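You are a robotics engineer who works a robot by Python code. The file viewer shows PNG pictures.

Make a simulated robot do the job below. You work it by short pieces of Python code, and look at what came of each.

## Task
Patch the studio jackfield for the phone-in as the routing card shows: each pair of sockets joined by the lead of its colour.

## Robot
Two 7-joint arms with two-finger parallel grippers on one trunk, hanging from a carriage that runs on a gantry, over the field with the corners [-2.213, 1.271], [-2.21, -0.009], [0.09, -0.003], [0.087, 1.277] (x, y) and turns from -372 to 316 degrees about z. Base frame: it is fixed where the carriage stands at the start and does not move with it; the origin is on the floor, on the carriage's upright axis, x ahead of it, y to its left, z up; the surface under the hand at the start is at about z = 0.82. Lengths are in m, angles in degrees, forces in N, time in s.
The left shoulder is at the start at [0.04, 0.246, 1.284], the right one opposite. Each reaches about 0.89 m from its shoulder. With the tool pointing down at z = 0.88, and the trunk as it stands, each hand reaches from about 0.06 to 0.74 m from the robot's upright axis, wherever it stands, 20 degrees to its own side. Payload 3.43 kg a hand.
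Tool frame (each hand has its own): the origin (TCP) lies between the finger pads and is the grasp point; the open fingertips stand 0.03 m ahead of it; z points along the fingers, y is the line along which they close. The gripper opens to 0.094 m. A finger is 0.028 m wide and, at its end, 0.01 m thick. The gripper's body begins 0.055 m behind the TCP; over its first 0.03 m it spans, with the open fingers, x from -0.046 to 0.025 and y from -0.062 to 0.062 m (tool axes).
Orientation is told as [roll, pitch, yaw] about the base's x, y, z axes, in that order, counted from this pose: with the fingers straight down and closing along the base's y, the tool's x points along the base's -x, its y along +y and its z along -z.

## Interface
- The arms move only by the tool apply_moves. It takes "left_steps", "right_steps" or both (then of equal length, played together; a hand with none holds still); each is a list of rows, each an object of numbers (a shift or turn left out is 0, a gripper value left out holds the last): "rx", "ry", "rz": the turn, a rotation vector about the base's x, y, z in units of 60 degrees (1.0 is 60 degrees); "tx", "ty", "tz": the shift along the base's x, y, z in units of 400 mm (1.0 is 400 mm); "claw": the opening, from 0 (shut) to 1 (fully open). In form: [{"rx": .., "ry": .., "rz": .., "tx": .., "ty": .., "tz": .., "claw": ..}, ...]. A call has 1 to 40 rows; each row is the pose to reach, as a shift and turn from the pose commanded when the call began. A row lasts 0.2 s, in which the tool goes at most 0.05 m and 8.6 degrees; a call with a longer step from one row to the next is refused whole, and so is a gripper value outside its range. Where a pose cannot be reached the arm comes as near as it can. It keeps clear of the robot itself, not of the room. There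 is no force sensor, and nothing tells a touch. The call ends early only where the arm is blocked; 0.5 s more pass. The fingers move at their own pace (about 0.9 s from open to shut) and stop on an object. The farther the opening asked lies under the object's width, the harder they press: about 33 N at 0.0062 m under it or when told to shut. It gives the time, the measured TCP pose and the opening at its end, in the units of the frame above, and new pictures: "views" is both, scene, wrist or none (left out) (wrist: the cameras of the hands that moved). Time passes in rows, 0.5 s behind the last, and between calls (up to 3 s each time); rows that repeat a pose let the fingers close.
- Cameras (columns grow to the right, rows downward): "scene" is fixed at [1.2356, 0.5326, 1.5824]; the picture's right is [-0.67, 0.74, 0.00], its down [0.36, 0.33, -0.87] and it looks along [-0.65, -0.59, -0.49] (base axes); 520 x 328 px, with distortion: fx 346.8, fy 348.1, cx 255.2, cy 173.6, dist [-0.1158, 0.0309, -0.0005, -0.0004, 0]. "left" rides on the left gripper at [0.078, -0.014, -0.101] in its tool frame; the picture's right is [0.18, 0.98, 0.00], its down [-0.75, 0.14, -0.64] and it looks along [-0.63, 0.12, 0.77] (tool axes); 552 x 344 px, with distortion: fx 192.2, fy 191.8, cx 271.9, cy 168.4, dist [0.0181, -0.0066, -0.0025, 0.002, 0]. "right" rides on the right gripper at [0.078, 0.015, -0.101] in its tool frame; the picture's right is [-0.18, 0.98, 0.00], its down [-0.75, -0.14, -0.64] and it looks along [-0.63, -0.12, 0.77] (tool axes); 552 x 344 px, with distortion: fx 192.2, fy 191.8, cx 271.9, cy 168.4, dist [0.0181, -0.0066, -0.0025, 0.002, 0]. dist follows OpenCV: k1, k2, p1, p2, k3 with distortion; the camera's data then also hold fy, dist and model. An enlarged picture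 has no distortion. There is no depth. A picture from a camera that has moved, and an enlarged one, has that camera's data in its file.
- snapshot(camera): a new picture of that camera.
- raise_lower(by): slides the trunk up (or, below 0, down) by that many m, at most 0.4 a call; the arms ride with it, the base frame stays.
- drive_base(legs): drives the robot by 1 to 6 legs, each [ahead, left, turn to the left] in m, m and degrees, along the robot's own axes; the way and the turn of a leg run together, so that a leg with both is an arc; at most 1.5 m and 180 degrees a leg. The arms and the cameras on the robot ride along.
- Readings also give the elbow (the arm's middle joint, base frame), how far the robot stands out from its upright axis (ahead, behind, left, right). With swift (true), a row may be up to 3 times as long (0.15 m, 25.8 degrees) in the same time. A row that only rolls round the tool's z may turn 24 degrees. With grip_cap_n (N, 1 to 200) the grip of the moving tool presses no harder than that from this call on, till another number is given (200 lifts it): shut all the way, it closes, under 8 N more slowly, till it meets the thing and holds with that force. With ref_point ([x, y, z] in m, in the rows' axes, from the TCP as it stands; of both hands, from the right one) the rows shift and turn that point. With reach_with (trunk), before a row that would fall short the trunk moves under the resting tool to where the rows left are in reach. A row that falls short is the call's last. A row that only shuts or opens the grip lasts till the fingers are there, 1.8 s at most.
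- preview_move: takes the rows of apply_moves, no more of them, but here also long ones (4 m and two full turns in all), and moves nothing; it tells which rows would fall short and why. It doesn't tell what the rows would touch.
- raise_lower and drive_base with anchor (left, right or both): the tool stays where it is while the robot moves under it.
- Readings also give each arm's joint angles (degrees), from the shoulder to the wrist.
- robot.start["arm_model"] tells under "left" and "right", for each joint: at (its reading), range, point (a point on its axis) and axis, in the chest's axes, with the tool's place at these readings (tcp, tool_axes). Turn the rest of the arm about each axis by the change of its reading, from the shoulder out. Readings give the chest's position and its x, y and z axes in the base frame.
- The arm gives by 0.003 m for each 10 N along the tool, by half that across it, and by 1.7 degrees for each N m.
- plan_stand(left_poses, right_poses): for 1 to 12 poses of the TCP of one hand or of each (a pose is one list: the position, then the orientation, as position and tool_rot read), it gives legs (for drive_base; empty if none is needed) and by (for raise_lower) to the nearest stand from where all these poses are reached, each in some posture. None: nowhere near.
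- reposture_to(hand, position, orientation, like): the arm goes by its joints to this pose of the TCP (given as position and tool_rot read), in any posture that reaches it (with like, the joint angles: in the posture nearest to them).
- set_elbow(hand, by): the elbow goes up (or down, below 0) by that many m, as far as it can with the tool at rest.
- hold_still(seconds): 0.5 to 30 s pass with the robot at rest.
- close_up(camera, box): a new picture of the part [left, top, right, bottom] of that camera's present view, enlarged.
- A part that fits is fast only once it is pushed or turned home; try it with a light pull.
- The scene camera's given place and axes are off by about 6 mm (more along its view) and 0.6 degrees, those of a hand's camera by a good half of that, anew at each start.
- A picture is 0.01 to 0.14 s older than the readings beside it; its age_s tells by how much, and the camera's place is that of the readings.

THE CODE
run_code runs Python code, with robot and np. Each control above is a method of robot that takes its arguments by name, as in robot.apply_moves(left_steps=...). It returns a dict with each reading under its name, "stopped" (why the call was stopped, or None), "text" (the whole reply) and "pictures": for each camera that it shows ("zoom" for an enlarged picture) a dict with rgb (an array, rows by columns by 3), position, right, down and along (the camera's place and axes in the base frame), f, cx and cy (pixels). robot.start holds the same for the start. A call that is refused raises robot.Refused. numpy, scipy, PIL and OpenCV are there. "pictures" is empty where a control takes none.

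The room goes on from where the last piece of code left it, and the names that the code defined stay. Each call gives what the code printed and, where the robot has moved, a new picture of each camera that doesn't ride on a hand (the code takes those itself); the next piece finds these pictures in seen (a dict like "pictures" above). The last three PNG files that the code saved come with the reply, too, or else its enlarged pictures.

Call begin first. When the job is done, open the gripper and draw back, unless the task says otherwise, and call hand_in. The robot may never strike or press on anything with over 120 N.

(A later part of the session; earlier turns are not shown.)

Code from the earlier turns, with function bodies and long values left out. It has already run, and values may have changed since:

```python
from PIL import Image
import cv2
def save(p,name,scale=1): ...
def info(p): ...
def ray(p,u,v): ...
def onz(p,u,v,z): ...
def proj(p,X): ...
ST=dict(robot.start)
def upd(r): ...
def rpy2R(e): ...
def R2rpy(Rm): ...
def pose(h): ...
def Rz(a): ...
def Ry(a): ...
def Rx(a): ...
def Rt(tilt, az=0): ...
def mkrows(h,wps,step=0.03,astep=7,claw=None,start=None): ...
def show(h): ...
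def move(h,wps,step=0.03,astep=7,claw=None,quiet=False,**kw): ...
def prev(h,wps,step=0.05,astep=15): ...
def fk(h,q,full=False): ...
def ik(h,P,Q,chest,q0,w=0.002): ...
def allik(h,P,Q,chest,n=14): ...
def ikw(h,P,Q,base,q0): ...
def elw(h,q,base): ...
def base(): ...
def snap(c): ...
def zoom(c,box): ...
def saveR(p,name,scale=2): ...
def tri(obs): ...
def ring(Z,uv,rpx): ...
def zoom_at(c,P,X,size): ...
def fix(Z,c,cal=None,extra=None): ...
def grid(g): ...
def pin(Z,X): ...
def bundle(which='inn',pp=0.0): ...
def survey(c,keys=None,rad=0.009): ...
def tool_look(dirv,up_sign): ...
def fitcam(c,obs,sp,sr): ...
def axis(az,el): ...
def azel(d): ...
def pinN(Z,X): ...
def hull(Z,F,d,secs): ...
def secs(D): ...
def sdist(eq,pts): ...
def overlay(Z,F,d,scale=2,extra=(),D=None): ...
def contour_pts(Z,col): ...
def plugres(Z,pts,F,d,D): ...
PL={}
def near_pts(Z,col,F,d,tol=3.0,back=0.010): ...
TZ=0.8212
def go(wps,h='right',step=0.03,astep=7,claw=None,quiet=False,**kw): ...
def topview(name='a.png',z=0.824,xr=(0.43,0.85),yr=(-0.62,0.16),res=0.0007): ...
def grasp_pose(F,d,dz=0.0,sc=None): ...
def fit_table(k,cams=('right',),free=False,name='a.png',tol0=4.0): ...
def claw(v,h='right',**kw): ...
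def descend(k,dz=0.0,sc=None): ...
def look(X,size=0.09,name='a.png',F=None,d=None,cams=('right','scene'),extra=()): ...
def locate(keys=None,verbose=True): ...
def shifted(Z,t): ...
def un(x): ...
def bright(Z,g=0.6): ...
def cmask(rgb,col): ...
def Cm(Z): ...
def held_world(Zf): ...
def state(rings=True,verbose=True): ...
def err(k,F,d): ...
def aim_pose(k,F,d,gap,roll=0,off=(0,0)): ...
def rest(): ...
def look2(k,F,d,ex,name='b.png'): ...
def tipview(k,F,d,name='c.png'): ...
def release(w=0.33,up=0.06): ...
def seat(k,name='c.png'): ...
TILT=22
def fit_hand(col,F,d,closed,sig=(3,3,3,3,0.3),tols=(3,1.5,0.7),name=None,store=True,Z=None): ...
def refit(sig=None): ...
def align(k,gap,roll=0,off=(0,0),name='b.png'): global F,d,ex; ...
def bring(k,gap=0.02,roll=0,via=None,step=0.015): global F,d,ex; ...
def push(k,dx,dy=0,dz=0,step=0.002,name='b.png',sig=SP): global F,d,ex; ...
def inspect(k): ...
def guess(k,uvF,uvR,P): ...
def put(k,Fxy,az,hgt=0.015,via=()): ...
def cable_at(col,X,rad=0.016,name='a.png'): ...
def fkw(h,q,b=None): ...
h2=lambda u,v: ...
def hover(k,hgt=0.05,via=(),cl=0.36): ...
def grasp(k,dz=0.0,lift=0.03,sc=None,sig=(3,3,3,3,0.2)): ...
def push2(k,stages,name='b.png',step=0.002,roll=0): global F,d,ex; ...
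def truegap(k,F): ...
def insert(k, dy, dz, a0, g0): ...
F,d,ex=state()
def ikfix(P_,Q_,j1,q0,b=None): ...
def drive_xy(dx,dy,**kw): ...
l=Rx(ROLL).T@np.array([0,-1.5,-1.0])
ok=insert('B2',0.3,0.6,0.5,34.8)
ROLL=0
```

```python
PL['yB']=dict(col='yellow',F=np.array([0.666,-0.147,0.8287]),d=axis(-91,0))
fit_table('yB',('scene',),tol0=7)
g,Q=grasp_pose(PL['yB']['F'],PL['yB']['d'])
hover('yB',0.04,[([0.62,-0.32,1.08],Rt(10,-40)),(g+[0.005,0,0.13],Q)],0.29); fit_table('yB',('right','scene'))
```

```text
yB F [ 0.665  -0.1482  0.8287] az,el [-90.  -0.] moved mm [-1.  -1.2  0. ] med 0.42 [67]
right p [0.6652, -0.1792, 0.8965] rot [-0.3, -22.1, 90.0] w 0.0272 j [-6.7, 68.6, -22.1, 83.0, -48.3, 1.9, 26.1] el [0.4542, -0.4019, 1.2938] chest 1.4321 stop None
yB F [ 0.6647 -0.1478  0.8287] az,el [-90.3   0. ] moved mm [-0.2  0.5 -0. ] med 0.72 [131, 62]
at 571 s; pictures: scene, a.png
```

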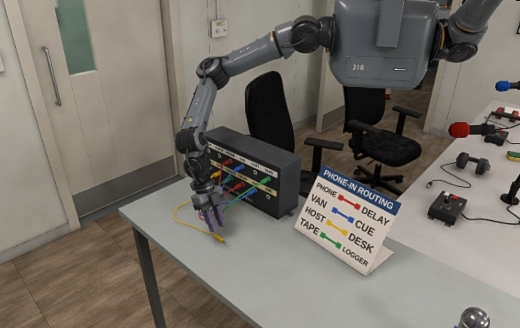

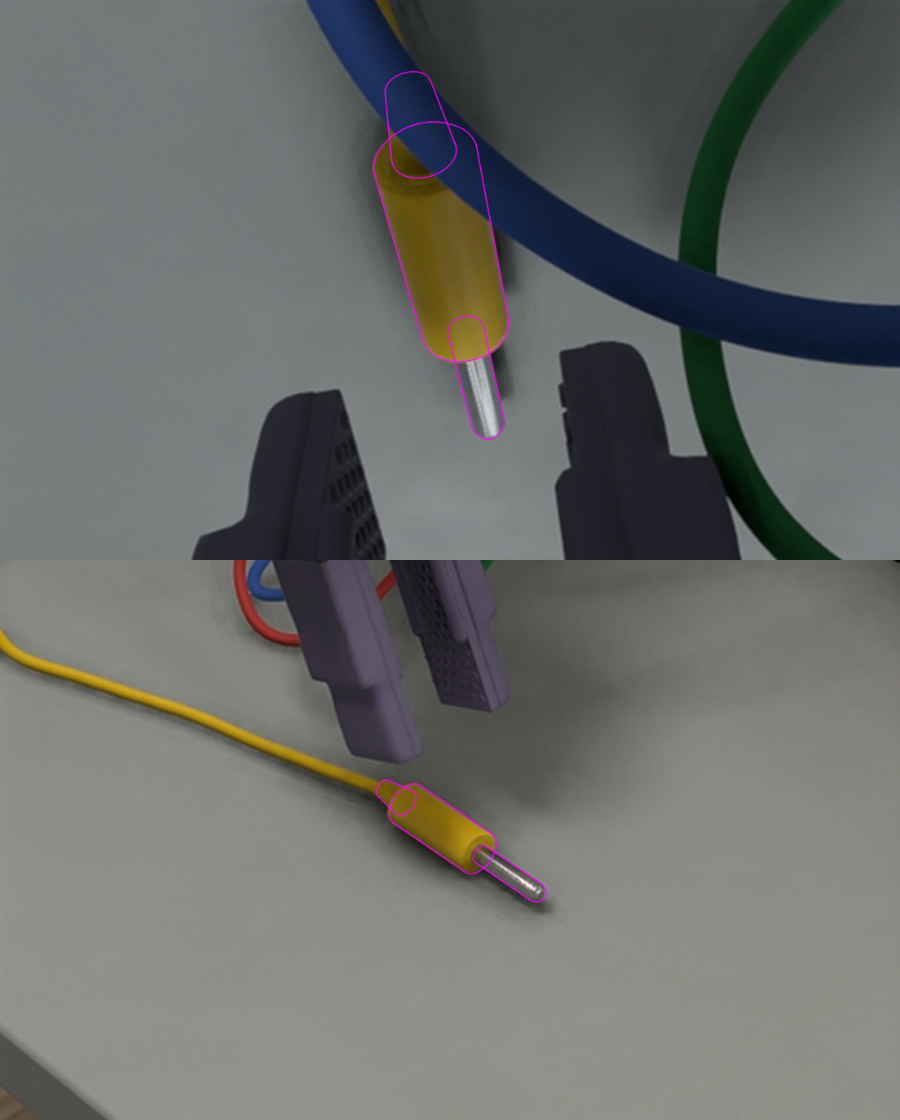

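```python
Pr=fix(snap('right'),'right'); Zw=fix(zoom('right',[150,0,450,190]),'right'); saveR(Zw,'a.png',2)
go([(pose('right')[0]+[0.0,0.0,0.16],pose('right')[1])],quiet=True); rest()
Zw2=fix(zoom('right',[150,0,450,190]),'right'); saveR(Zw2,'b.png',2)
Zsc=fix(zoom('scene',[180,150,280,240]),'scene'); saveR(Zsc,'c.png',2)
def carve(col,Zs,xr,yr,zr,res=0.002):
    G=np.stack(np.meshgrid(np.arange(*xr,res),np.arange(*yr,res),np.arange(*zr,res),indexing='ij'),-1).reshape(-1,3); ok=np.ones(len(G),bool)
    for Z in Zs:
        m=cv2.dilate(cmask(Z['rgb'],col).astype(np.uint8),np.ones((3,3),np.uint8)); U=pinN(Z,G).round().astype(int); H,W=m.shape
        ins=(U[:,0]>=0)&(U[:,1]>=0)&(U[:,0]<W)&(U[:,1]<H)&(((G-Z['position'])@Z['along'])>0.01); v=np.zeros(len(G),bool); v[ins]=m[U[ins,1],U[ins,0]]>0; ok&=v
    return G[ok]
for col in ('blue','green'):
    G=carve(col,[Zw,Zw2,Zsc],(0.58,0.72),(-0.32,-0.14),(0.825,0.95)); print(col,len(G))
    if len(G): print(np.unique((G/0.012).round()*0.012,axis=0).round(3).tolist())
```

```text
blue 0
green 10
[[0.6, -0.18, 0.924], [0.636, -0.192, 0.876], [0.636, -0.192, 0.888]]
at 573 s; pictures: scene, a.png, b.png, c.png
```

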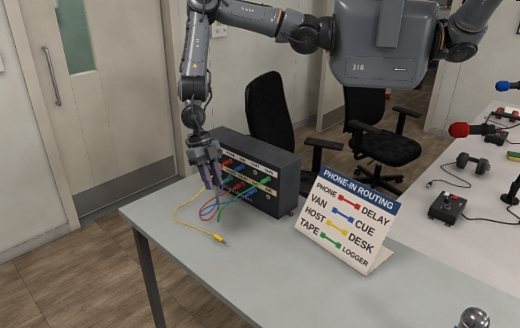

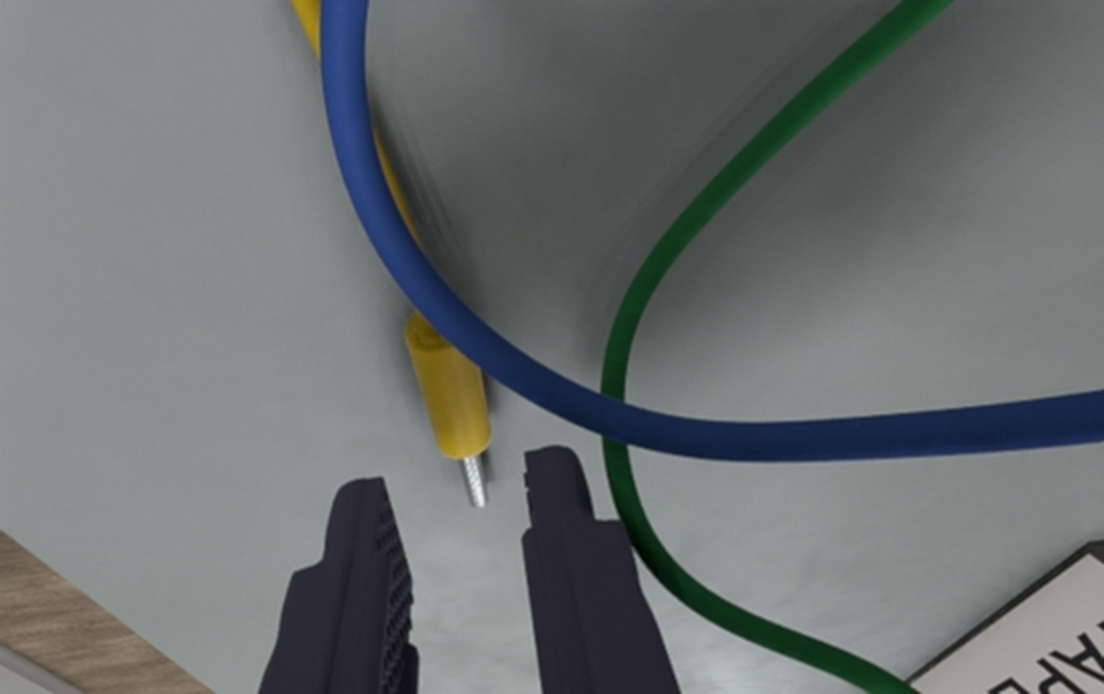

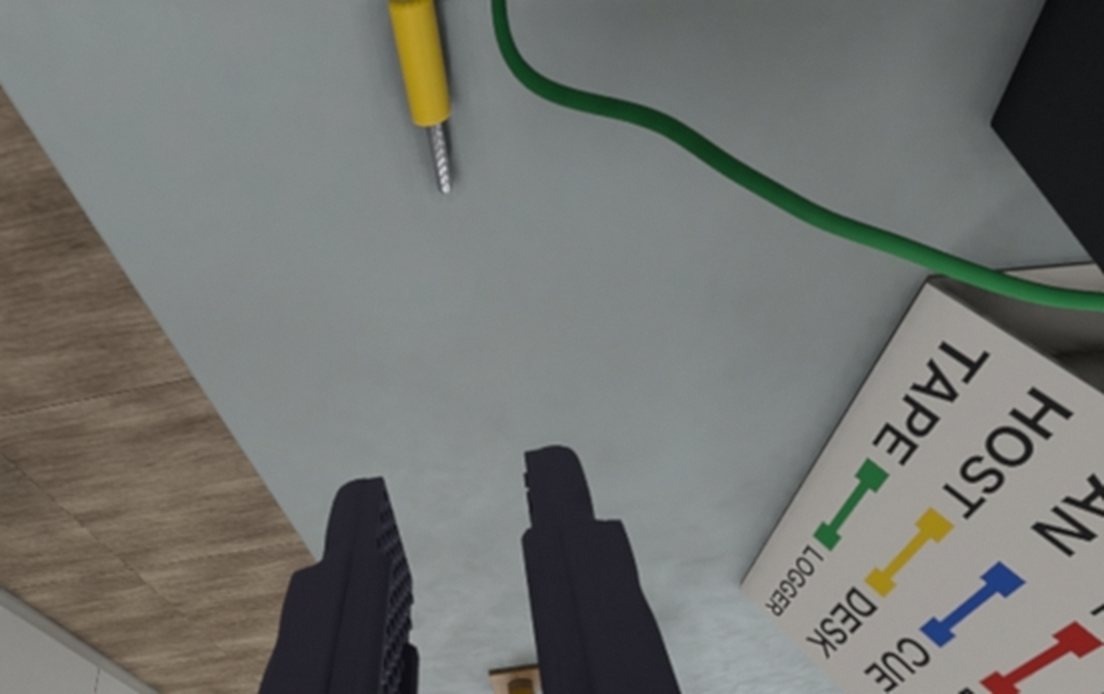

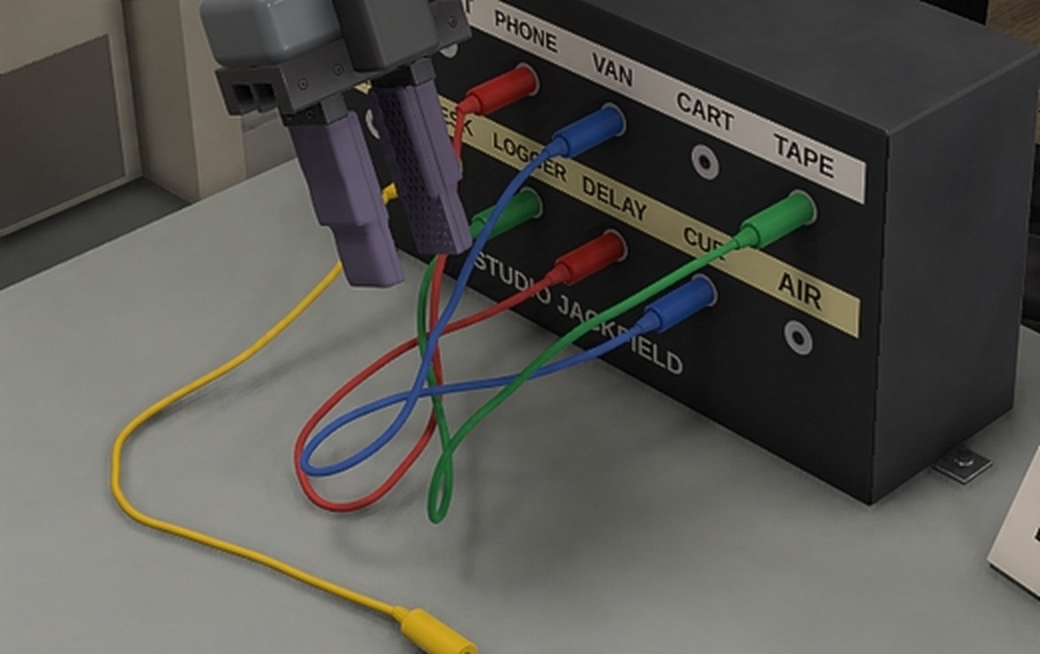

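```python
Fy=PL['yB']['F']; Qs=Rt(-15,-90)
cn=np.array([Fy[0],Fy[1]-0.003,TZ+0.0006]); gs=cn-Qs@np.array([-0.014,0,0.03]); print(gs)
go([(gs+[0.0,0.01,0.13],Qs),(gs+[0,0,0.012],Qs)],step=0.015,astep=4); go([(gs,Qs)],step=0.004); rest()
look(Fy+[0,-0.01,0.01],0.12,'a.png',F=Fy,d=PL['yB']['d']);
```

```text
[ 0.6647 -0.1565  0.8544]
right p [0.667, -0.1542, 0.8646] rot [0.3, 14.8, 89.9] w 0.0272 j [52.0, 57.0, -91.8, 74.9, -64.1, -19.2, 54.3] el [0.5541, -0.2766, 1.3032] chest 1.4325 stop None
right p [0.6646, -0.1577, 0.8563] rot [0.0, 15.1, 90.3] w 0.0272 j [51.1, 56.4, -92.2, 74.0, -62.7, -19.9, 53.6] el [0.5525, -0.2745, 1.2966] chest 1.4325 stop None
at 579 s; pictures: scene, a.png
```

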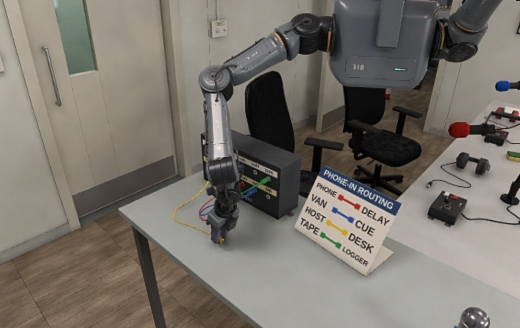

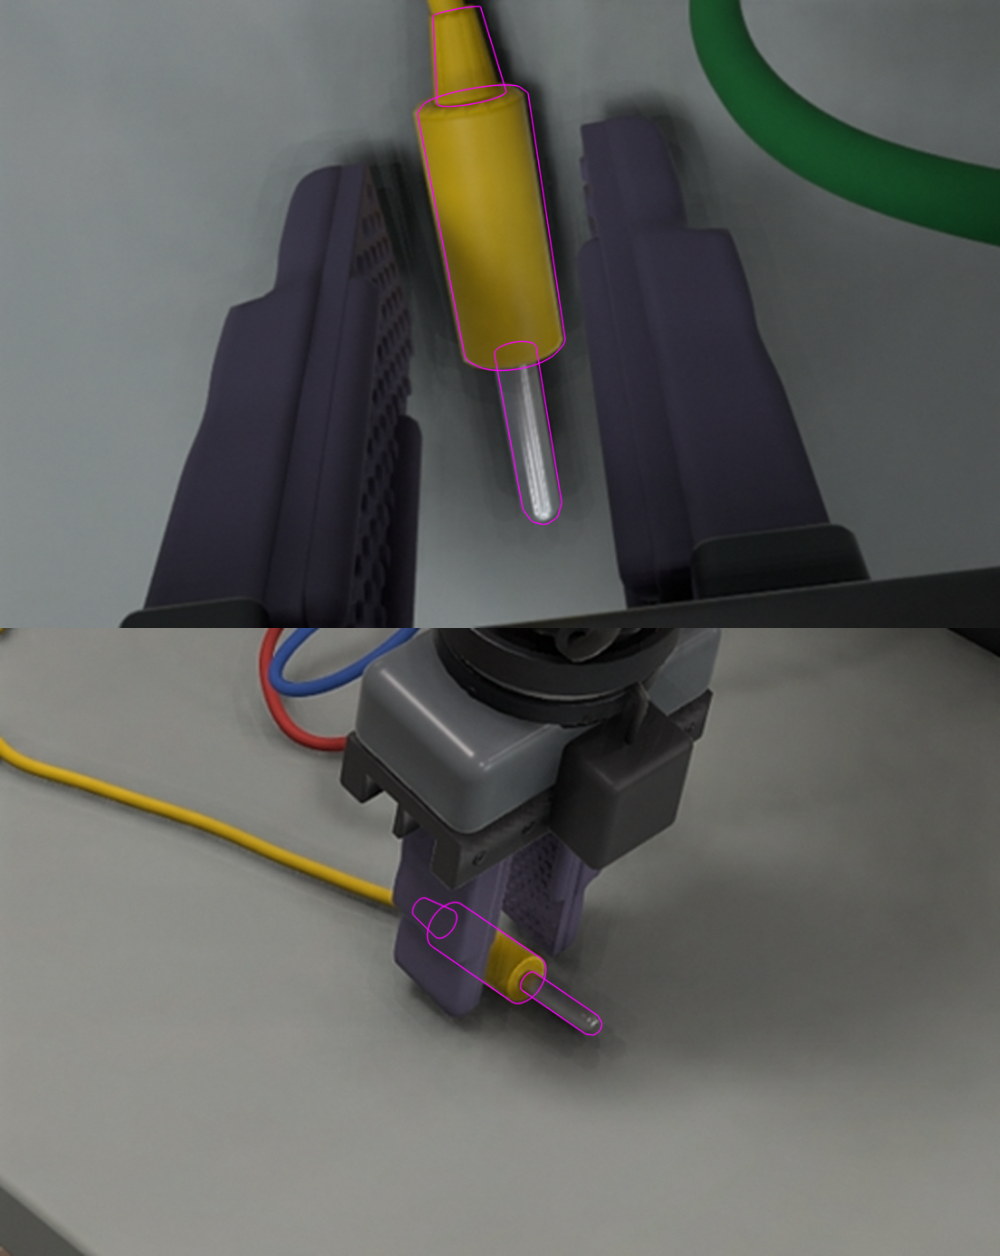

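```python
import inspect as _insp
print(pose('right'))
print(PL)
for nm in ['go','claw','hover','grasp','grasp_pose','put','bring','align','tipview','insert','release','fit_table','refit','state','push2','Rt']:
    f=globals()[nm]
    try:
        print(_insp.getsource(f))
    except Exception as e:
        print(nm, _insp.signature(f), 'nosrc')
```

```text
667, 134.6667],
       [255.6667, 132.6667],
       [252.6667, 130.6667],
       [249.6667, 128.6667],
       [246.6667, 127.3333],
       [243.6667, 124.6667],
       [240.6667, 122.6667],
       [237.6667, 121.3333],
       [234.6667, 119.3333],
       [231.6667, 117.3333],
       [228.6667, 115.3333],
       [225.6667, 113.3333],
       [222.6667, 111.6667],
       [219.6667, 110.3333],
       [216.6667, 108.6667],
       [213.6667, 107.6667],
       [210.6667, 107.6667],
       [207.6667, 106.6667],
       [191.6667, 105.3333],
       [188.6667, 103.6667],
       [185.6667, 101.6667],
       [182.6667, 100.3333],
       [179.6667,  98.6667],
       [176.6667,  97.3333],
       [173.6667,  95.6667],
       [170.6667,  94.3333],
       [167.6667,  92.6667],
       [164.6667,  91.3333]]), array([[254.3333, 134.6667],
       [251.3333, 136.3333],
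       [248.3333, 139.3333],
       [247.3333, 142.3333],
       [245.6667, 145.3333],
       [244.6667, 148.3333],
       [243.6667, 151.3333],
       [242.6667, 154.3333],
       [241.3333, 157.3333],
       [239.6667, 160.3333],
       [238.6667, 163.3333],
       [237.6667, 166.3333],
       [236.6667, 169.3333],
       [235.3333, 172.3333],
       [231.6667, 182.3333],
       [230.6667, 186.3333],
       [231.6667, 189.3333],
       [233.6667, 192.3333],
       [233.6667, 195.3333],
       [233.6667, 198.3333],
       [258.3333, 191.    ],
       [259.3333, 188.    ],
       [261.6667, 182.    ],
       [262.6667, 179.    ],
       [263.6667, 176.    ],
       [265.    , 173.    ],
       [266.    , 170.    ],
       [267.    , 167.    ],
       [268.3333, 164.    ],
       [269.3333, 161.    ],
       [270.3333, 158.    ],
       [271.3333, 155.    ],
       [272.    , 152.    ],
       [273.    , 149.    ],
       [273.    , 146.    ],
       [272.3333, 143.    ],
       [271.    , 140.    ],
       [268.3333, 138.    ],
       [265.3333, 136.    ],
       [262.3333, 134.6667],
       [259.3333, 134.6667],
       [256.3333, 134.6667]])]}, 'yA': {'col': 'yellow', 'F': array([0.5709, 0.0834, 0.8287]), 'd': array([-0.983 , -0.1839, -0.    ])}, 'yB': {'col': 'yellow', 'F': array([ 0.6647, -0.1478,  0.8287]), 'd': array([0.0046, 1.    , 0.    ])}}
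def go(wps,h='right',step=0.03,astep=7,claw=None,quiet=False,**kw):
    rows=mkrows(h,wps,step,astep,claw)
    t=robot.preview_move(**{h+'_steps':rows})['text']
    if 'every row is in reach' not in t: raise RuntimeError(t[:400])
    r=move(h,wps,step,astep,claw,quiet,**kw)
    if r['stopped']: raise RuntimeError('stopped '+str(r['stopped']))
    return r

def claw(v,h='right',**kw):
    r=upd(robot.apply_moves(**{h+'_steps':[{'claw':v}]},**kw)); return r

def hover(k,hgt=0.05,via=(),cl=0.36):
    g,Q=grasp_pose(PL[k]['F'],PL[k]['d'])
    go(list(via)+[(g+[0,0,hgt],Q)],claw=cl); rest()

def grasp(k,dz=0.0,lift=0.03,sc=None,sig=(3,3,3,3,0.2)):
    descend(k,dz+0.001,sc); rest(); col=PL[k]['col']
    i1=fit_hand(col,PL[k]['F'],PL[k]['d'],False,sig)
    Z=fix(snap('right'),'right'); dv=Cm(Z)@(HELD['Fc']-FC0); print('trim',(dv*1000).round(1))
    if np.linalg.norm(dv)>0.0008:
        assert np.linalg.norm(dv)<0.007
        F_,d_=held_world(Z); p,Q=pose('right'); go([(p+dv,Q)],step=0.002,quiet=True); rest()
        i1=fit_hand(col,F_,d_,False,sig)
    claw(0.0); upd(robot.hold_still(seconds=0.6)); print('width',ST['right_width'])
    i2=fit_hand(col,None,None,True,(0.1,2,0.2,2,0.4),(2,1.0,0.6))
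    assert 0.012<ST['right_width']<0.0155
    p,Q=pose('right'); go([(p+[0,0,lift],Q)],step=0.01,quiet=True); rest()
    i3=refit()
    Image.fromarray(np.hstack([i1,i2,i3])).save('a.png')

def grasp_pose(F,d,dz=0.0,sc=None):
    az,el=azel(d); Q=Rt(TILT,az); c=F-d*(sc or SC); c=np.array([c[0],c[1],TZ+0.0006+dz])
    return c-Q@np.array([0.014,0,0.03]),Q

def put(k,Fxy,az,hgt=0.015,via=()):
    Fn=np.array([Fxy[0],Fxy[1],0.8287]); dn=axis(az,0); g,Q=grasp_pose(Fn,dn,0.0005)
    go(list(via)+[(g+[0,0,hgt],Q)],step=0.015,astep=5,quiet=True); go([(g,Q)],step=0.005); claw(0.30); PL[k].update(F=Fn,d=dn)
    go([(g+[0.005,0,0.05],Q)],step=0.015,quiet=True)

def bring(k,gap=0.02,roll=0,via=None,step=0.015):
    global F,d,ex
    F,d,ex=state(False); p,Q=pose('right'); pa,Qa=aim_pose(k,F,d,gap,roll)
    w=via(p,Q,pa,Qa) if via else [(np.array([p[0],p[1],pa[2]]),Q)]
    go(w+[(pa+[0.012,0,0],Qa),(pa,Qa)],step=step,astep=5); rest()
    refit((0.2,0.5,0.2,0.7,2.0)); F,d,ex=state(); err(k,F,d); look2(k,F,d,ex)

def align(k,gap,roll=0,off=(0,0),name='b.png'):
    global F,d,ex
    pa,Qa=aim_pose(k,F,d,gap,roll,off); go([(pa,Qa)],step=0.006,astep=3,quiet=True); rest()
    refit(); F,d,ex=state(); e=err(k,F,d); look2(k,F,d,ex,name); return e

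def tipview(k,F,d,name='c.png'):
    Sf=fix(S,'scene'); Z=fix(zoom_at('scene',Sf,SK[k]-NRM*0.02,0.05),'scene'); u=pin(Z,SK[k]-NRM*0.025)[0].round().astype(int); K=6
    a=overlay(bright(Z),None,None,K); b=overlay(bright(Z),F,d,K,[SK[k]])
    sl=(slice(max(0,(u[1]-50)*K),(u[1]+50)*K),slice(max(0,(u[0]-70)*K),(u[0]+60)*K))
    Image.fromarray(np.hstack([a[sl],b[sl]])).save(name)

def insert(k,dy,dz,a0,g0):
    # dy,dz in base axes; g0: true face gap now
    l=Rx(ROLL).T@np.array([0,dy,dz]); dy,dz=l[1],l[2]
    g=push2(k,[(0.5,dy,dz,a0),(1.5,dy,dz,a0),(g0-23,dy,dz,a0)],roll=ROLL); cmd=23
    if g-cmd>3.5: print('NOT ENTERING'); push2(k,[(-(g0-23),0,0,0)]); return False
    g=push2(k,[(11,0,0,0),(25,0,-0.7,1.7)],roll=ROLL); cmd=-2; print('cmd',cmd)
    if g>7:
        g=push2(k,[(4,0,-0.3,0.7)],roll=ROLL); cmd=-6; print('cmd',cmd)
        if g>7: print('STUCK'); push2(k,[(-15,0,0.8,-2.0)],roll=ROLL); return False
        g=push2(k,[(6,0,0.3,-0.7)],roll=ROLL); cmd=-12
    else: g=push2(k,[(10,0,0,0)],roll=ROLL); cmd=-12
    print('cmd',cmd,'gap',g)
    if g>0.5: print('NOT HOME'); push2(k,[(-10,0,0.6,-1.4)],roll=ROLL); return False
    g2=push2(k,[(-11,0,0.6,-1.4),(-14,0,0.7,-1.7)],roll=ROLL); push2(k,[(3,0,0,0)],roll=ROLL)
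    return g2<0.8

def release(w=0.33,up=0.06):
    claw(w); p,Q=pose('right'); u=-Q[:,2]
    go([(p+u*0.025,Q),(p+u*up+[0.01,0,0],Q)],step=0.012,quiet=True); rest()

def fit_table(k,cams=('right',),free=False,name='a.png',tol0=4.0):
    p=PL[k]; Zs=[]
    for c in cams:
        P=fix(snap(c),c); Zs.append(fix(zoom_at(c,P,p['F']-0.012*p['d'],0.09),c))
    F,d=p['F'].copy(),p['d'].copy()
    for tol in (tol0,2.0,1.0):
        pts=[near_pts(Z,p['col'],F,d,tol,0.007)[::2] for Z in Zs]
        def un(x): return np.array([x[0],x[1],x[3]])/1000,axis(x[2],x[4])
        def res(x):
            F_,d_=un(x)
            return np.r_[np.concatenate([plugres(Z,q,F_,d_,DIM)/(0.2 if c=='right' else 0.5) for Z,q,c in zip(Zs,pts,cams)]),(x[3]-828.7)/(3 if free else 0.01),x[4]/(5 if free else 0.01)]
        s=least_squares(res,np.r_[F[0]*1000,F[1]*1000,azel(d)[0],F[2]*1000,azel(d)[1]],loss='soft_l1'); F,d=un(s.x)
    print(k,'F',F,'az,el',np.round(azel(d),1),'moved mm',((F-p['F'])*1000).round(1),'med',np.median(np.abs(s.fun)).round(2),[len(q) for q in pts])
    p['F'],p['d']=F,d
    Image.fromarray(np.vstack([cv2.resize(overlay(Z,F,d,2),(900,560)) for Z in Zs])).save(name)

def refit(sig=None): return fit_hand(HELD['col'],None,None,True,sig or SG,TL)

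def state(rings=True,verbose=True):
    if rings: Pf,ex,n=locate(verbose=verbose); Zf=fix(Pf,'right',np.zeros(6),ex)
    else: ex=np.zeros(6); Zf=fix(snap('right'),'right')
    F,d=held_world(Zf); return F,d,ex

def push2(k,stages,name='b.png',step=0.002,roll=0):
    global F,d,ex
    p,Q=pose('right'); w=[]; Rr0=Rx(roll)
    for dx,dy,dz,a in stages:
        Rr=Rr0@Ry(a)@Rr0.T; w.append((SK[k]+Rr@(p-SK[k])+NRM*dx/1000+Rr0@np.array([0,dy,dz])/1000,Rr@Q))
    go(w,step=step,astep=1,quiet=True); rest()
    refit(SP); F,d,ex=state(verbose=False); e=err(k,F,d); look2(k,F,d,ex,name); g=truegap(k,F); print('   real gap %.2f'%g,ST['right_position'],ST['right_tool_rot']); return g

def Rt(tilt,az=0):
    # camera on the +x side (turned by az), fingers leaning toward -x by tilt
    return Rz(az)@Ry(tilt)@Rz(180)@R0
at 579 s; pictures: none, as the robot has not moved
```

```python
claw(0.0); upd(robot.hold_still(seconds=0.6)); print(ST['right_width'])
p,Q=pose('right'); print(p)
go([(p+[0,0,0.012],Q)],step=0.006,quiet=True); rest()
P=snap('right'); Image.fromarray(P['rgb']).resize((1104,688)).save('a.png')
print(pose('right')[0], ST['right_width'])
```

```text
0.0129
[ 0.6644 -0.1576  0.8562]
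[ 0.6645 -0.1568  0.8684] 0.0129
at 582 s; pictures: scene, a.png
```

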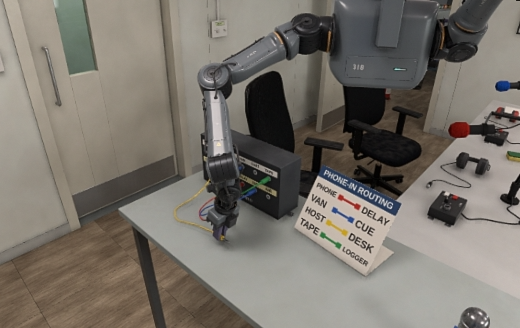

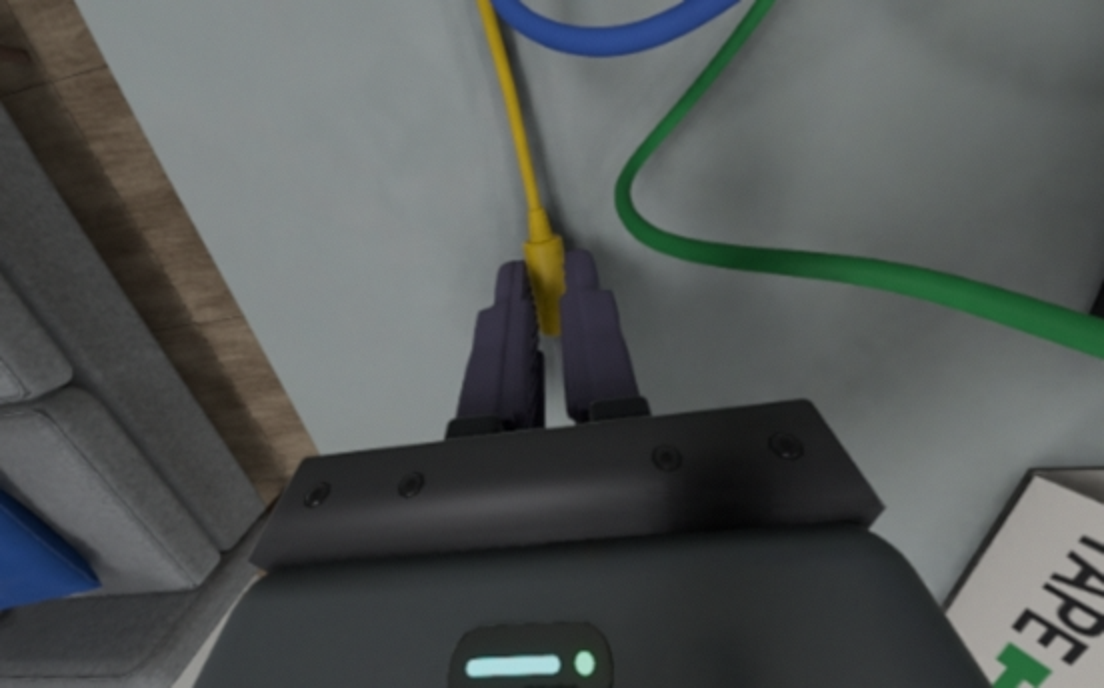

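```python
p,Q=pose('right')
dv=np.array([0.05,0.035,0])
go([(p+[0.02,0.005,0],Q),(p+dv,Q)],step=0.01,quiet=True)
pt=np.array([*(p+dv)[:2],0.8562])
go([(pt,Q)],step=0.004,quiet=True); rest()
P1=snap('right')
claw(0.3); 
P2=snap('right')
Image.fromarray(np.vstack([P1['rgb'],P2['rgb']])).resize((828,1032)).save('a.png')
print(pose('right')[0], ST['right_width'])
```

```text
[ 0.7129 -0.1205  0.8563] 0.0282
at 586 s; pictures: scene, a.png
```

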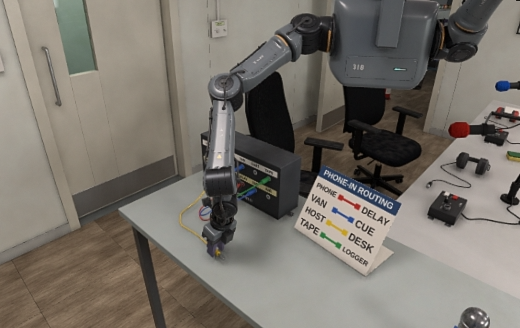

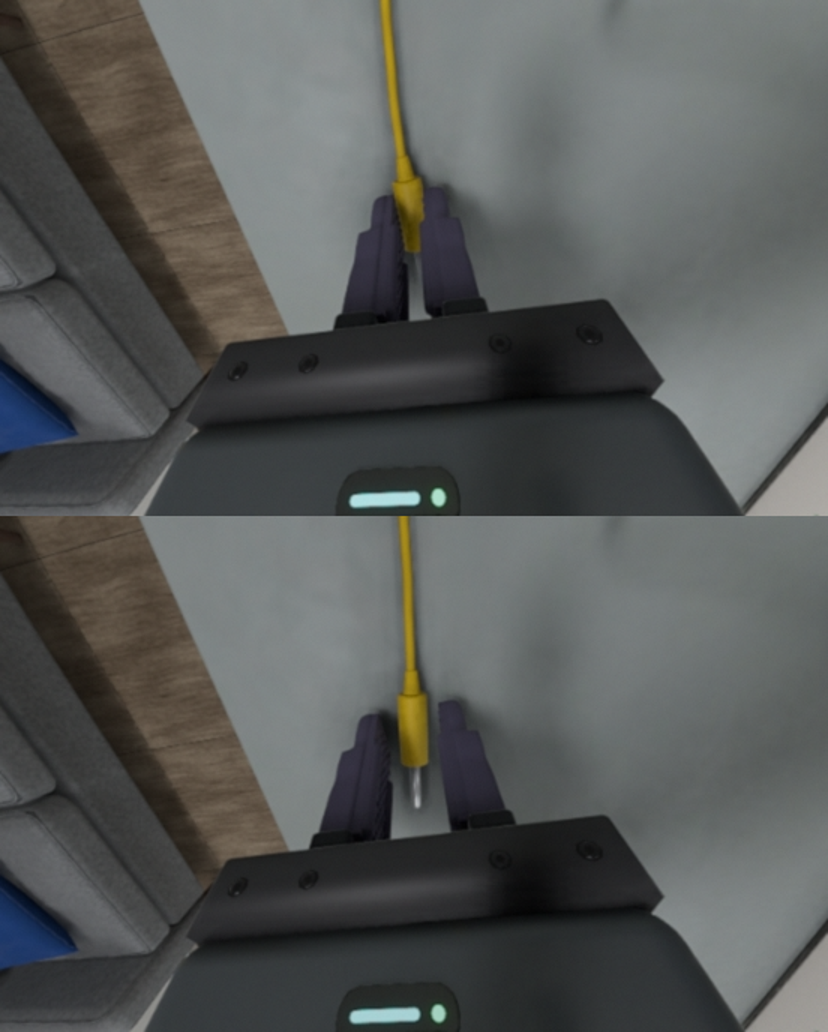

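```python
p,Q=pose('right')
go([(p+[0,0,0.045],Q)],step=0.012,quiet=True); rest()
PL['yB'].update(F=np.array([0.7135,-0.111,0.8287]),d=axis(-95,0))
print(PL['yB']['d'])
fit_table('yB',('right','scene'),tol0=7)
g,Qg=grasp_pose(PL['yB']['F'],PL['yB']['d']); print(g,R2rpy(Qg),TILT)
print(prev('right',[(pose('right')[0]+[0,0,0.01],Q),(g+[0,0,0.04],Qg),(g,Qg)],0.03,7))
```

```text
[0.0872 0.9962 0.    ]
yB F [ 0.7141 -0.1117  0.8287] az,el [-97.6   0. ] moved mm [ 0.6 -0.7 -0. ] med 0.45 [204, 36]
[ 0.7099 -0.1435  0.8549] [  0.     -22.      82.4243] 22
every row is in reach
{'stopped': None, 'text': 'every row is in reach', 'every row is in reach': '', 'pictures': {}}
at 588 s; pictures: scene, a.png
```

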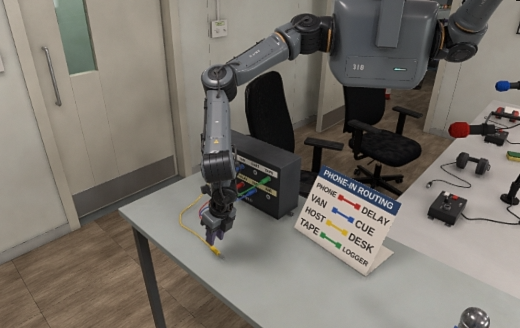

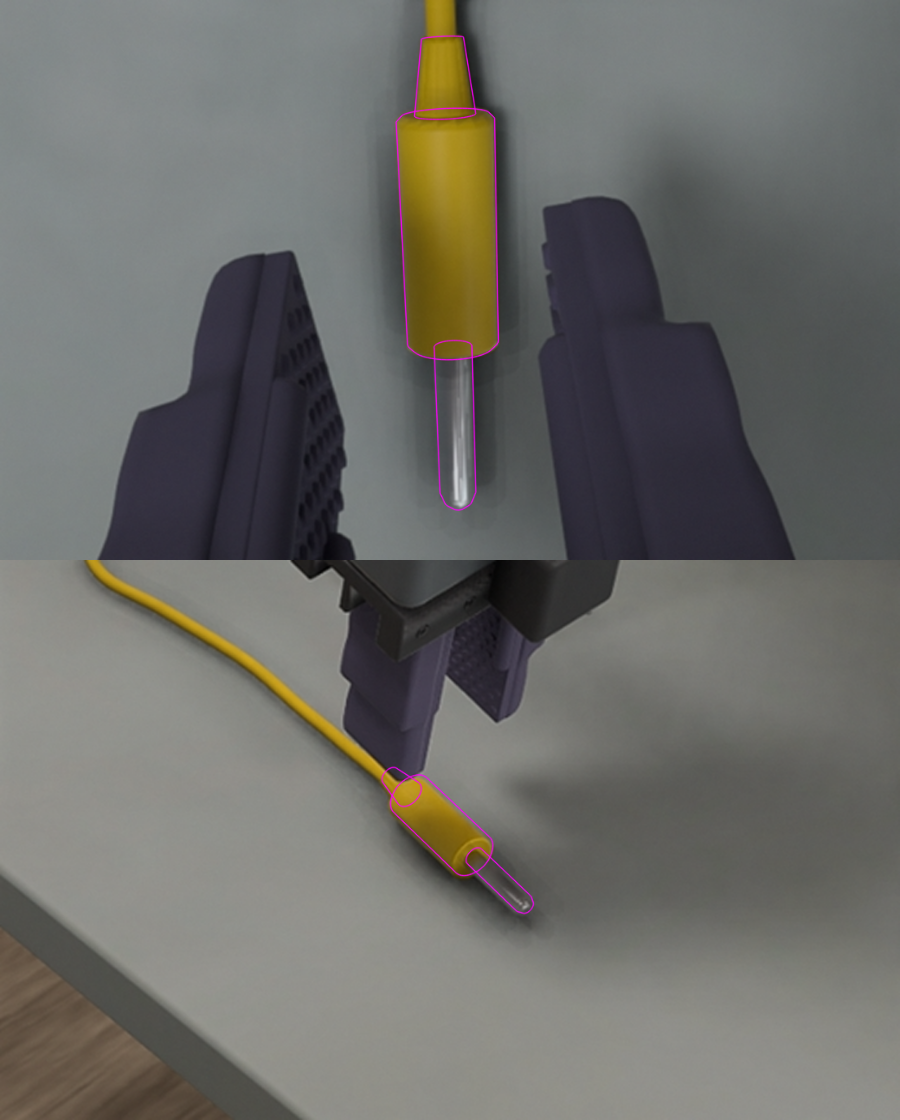

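```python
p,Q=pose('right')
hover('yB',0.04,[(p+[0,0,0.01],Q)],0.3)
fit_table('yB',('right','scene'))
P=snap('right'); Image.fromarray(P['rgb']).resize((1104,688)).save('b.png')
show('right')
```

```text
right p [0.7087, -0.1434, 0.8959] rot [0.1, -22.0, 82.3] w 0.0282 j [39.3, 72.6, -80.4, 79.2, -32.8, 8.8, 47.2] el [0.5145, -0.3614, 1.3379] chest 1.4325 stop None
yB F [ 0.7145 -0.1106  0.8287] az,el [-98.   0.] moved mm [ 0.4  1.2 -0. ] med 0.72 [168, 36]
right p [0.7087, -0.1435, 0.8957] rot [0.1, -22.0, 82.3] w 0.0282 j [39.3, 72.6, -80.4, 79.2, -32.8, 8.7, 47.2] el [0.5145, -0.3614, 1.3379] chest 1.4325 stop None
at 590 s; pictures: scene, a.png, b.png
```

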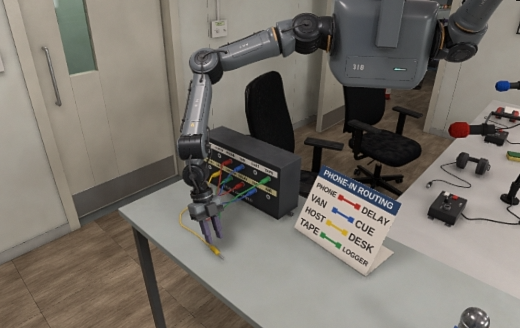

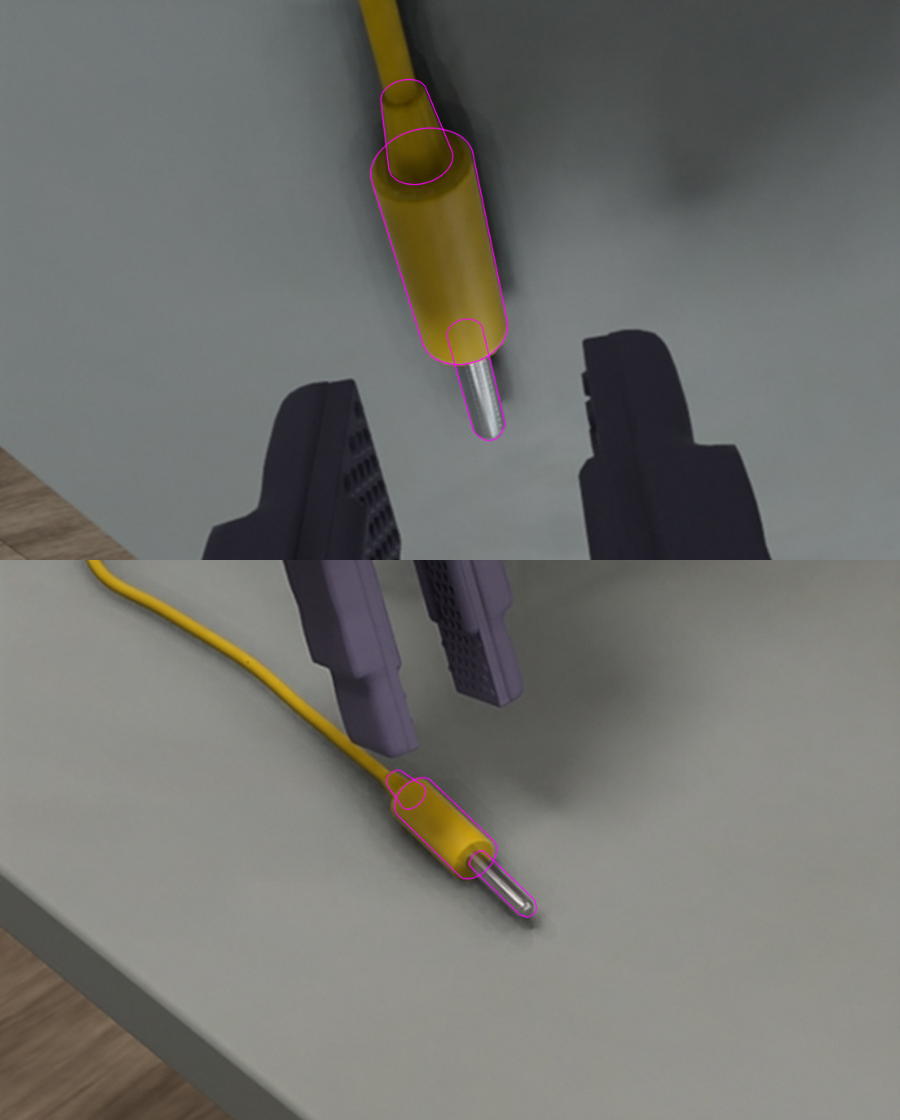

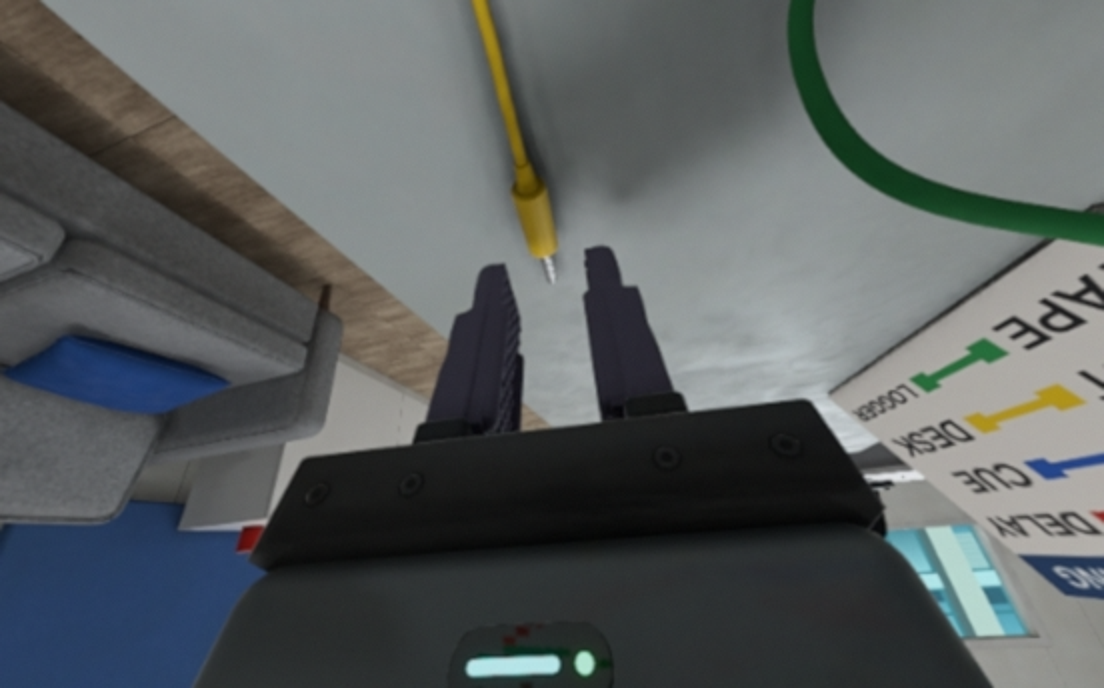

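```python
grasp('yB')
show('right')
F,d,ex=state(False); print(F,azel(d))
pa,Qa=aim_pose('T1',F,d,0.02,0); print(pa,R2rpy(Qa))
```

```text
right p [0.7118, -0.1403, 0.8556] rot [0.1, -21.9, 82.0] w 0.0282 j [37.2, 66.8, -80.9, 70.9, -30.2, 10.5, 45.4] el [0.5199, -0.3407, 1.3067] chest 1.4325 stop None
target [ 0.71   -0.1423  0.8559]
fit [ 2.04 -0.52 -1.38  0.18  0.6  -0.01] n 415 med 0.09 Fc [  6.2 -12.5 169.9] tool F [-19.1   0.9  38. ] tilt 21.3
trim [-0.7 -0.4 -2.2]
fit [ 0.39 -0.2   0.49  0.07  0.27 -0.01] n 408 med 0.08 Fc [  6.   -9.2 169.8] tool F [-22.1   0.7  35.9] tilt 21.2
width 0.0131
fit [ 0.01  0.31  0.07 -0.42  0.05  0.08] n 99 med 0.05 Fc [  6.1  -9.2 169.8] tool F [-22.2   0.8  35.8] tilt 21.2
fit [ 0.01  0.01  0.02  0.05  1.41 -0.35] n 100 med 0.04 Fc [  6.2  -8.6 169.5] tool F [-21.   -0.8  36.2] tilt 19.8
right p [0.711, -0.1412, 0.8853] rot [0.0, -22.1, 81.9] w 0.0131 j [38.2, 70.7, -79.5, 76.5, -32.5, 9.1, 46.6] el [0.5173, -0.3506, 1.3239] chest 1.4325 stop None
[ 0.7164 -0.1086  0.8597] (np.float64(-98.01255350515524), np.float64(2.3268376908542128))
[ 0.5278 -0.4632  1.003 ] [  0.     -19.776  179.9726]
at 597 s; pictures: scene, a.png
```

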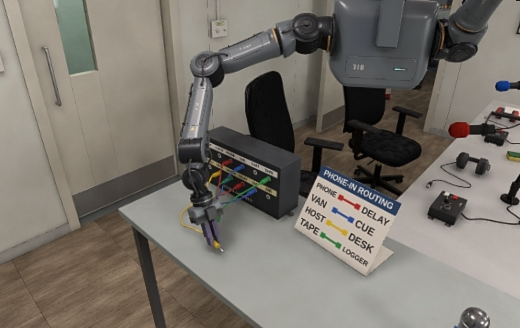

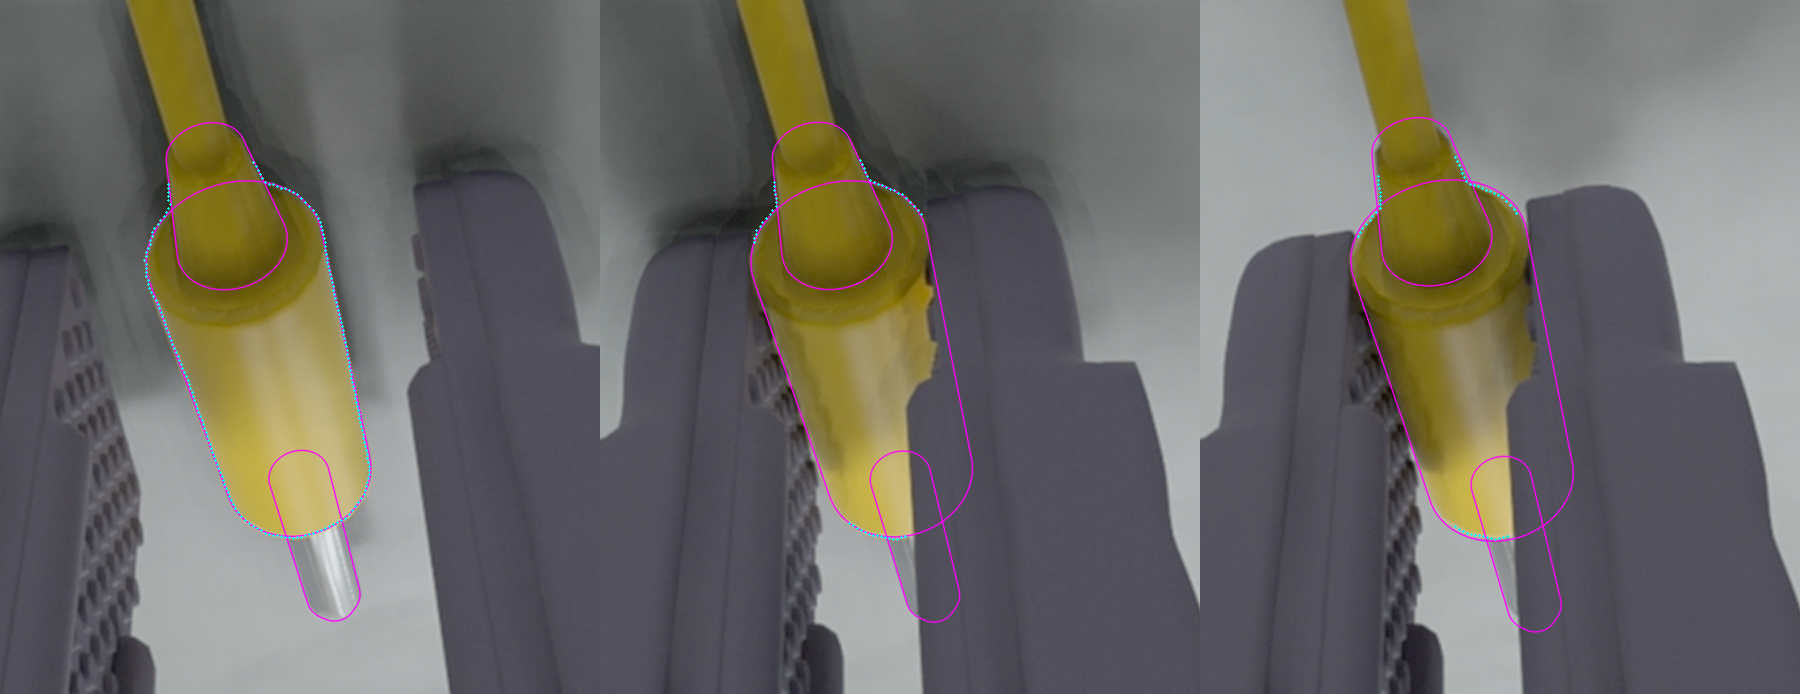

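```python
p,Q=pose('right')
W1=[(np.array([0.72,-0.16,0.96]),Rt(21,-95)),(np.array([0.715,-0.23,1.02]),Rt(20,-75)),(np.array([0.69,-0.34,1.035]),Rt(20,-40)),(np.array([0.64,-0.44,1.025]),Rt(20,-8)),(np.array([0.59,-0.463,1.008]),Qa)]
prev('right',W1+[(pa,Qa)],0.03,7)
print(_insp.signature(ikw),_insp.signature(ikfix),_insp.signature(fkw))
```

```text
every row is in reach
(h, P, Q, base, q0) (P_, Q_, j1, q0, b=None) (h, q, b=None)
at 597 s; pictures: scene
```

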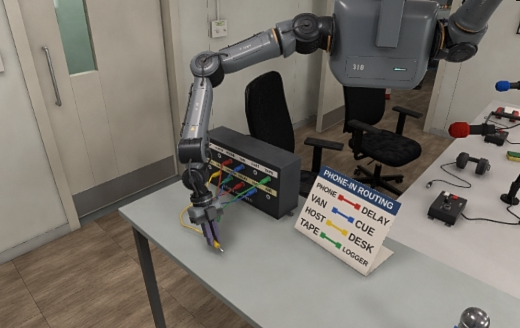

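```python
go(W1[:3],step=0.018,astep=5); rest()
S=snap('scene'); Z=zoom_at('scene',fix(S,'scene'),np.array([0.62,-0.33,0.93]),0.42)
Image.fromarray(bright(Z)['rgb'] if isinstance(bright(Z),dict) else bright(Z)).resize((1100,int(1100*Z['rgb'].shape[0]/Z['rgb'].shape[1]))).save('a.png')
P=snap('right'); Image.fromarray(P['rgb']).resize((1104,688)).save('b.png')
```

```text
right p [0.6899, -0.341, 1.0353] rot [0.0, -20.2, 140.2] w 0.0131 j [48.7, 86.6, -75.3, 67.2, -76.0, 24.7, -35.1] el [0.4941, -0.4035, 1.4076] chest 1.4325 stop None
at 602 s; pictures: scene, a.png, b.png
```

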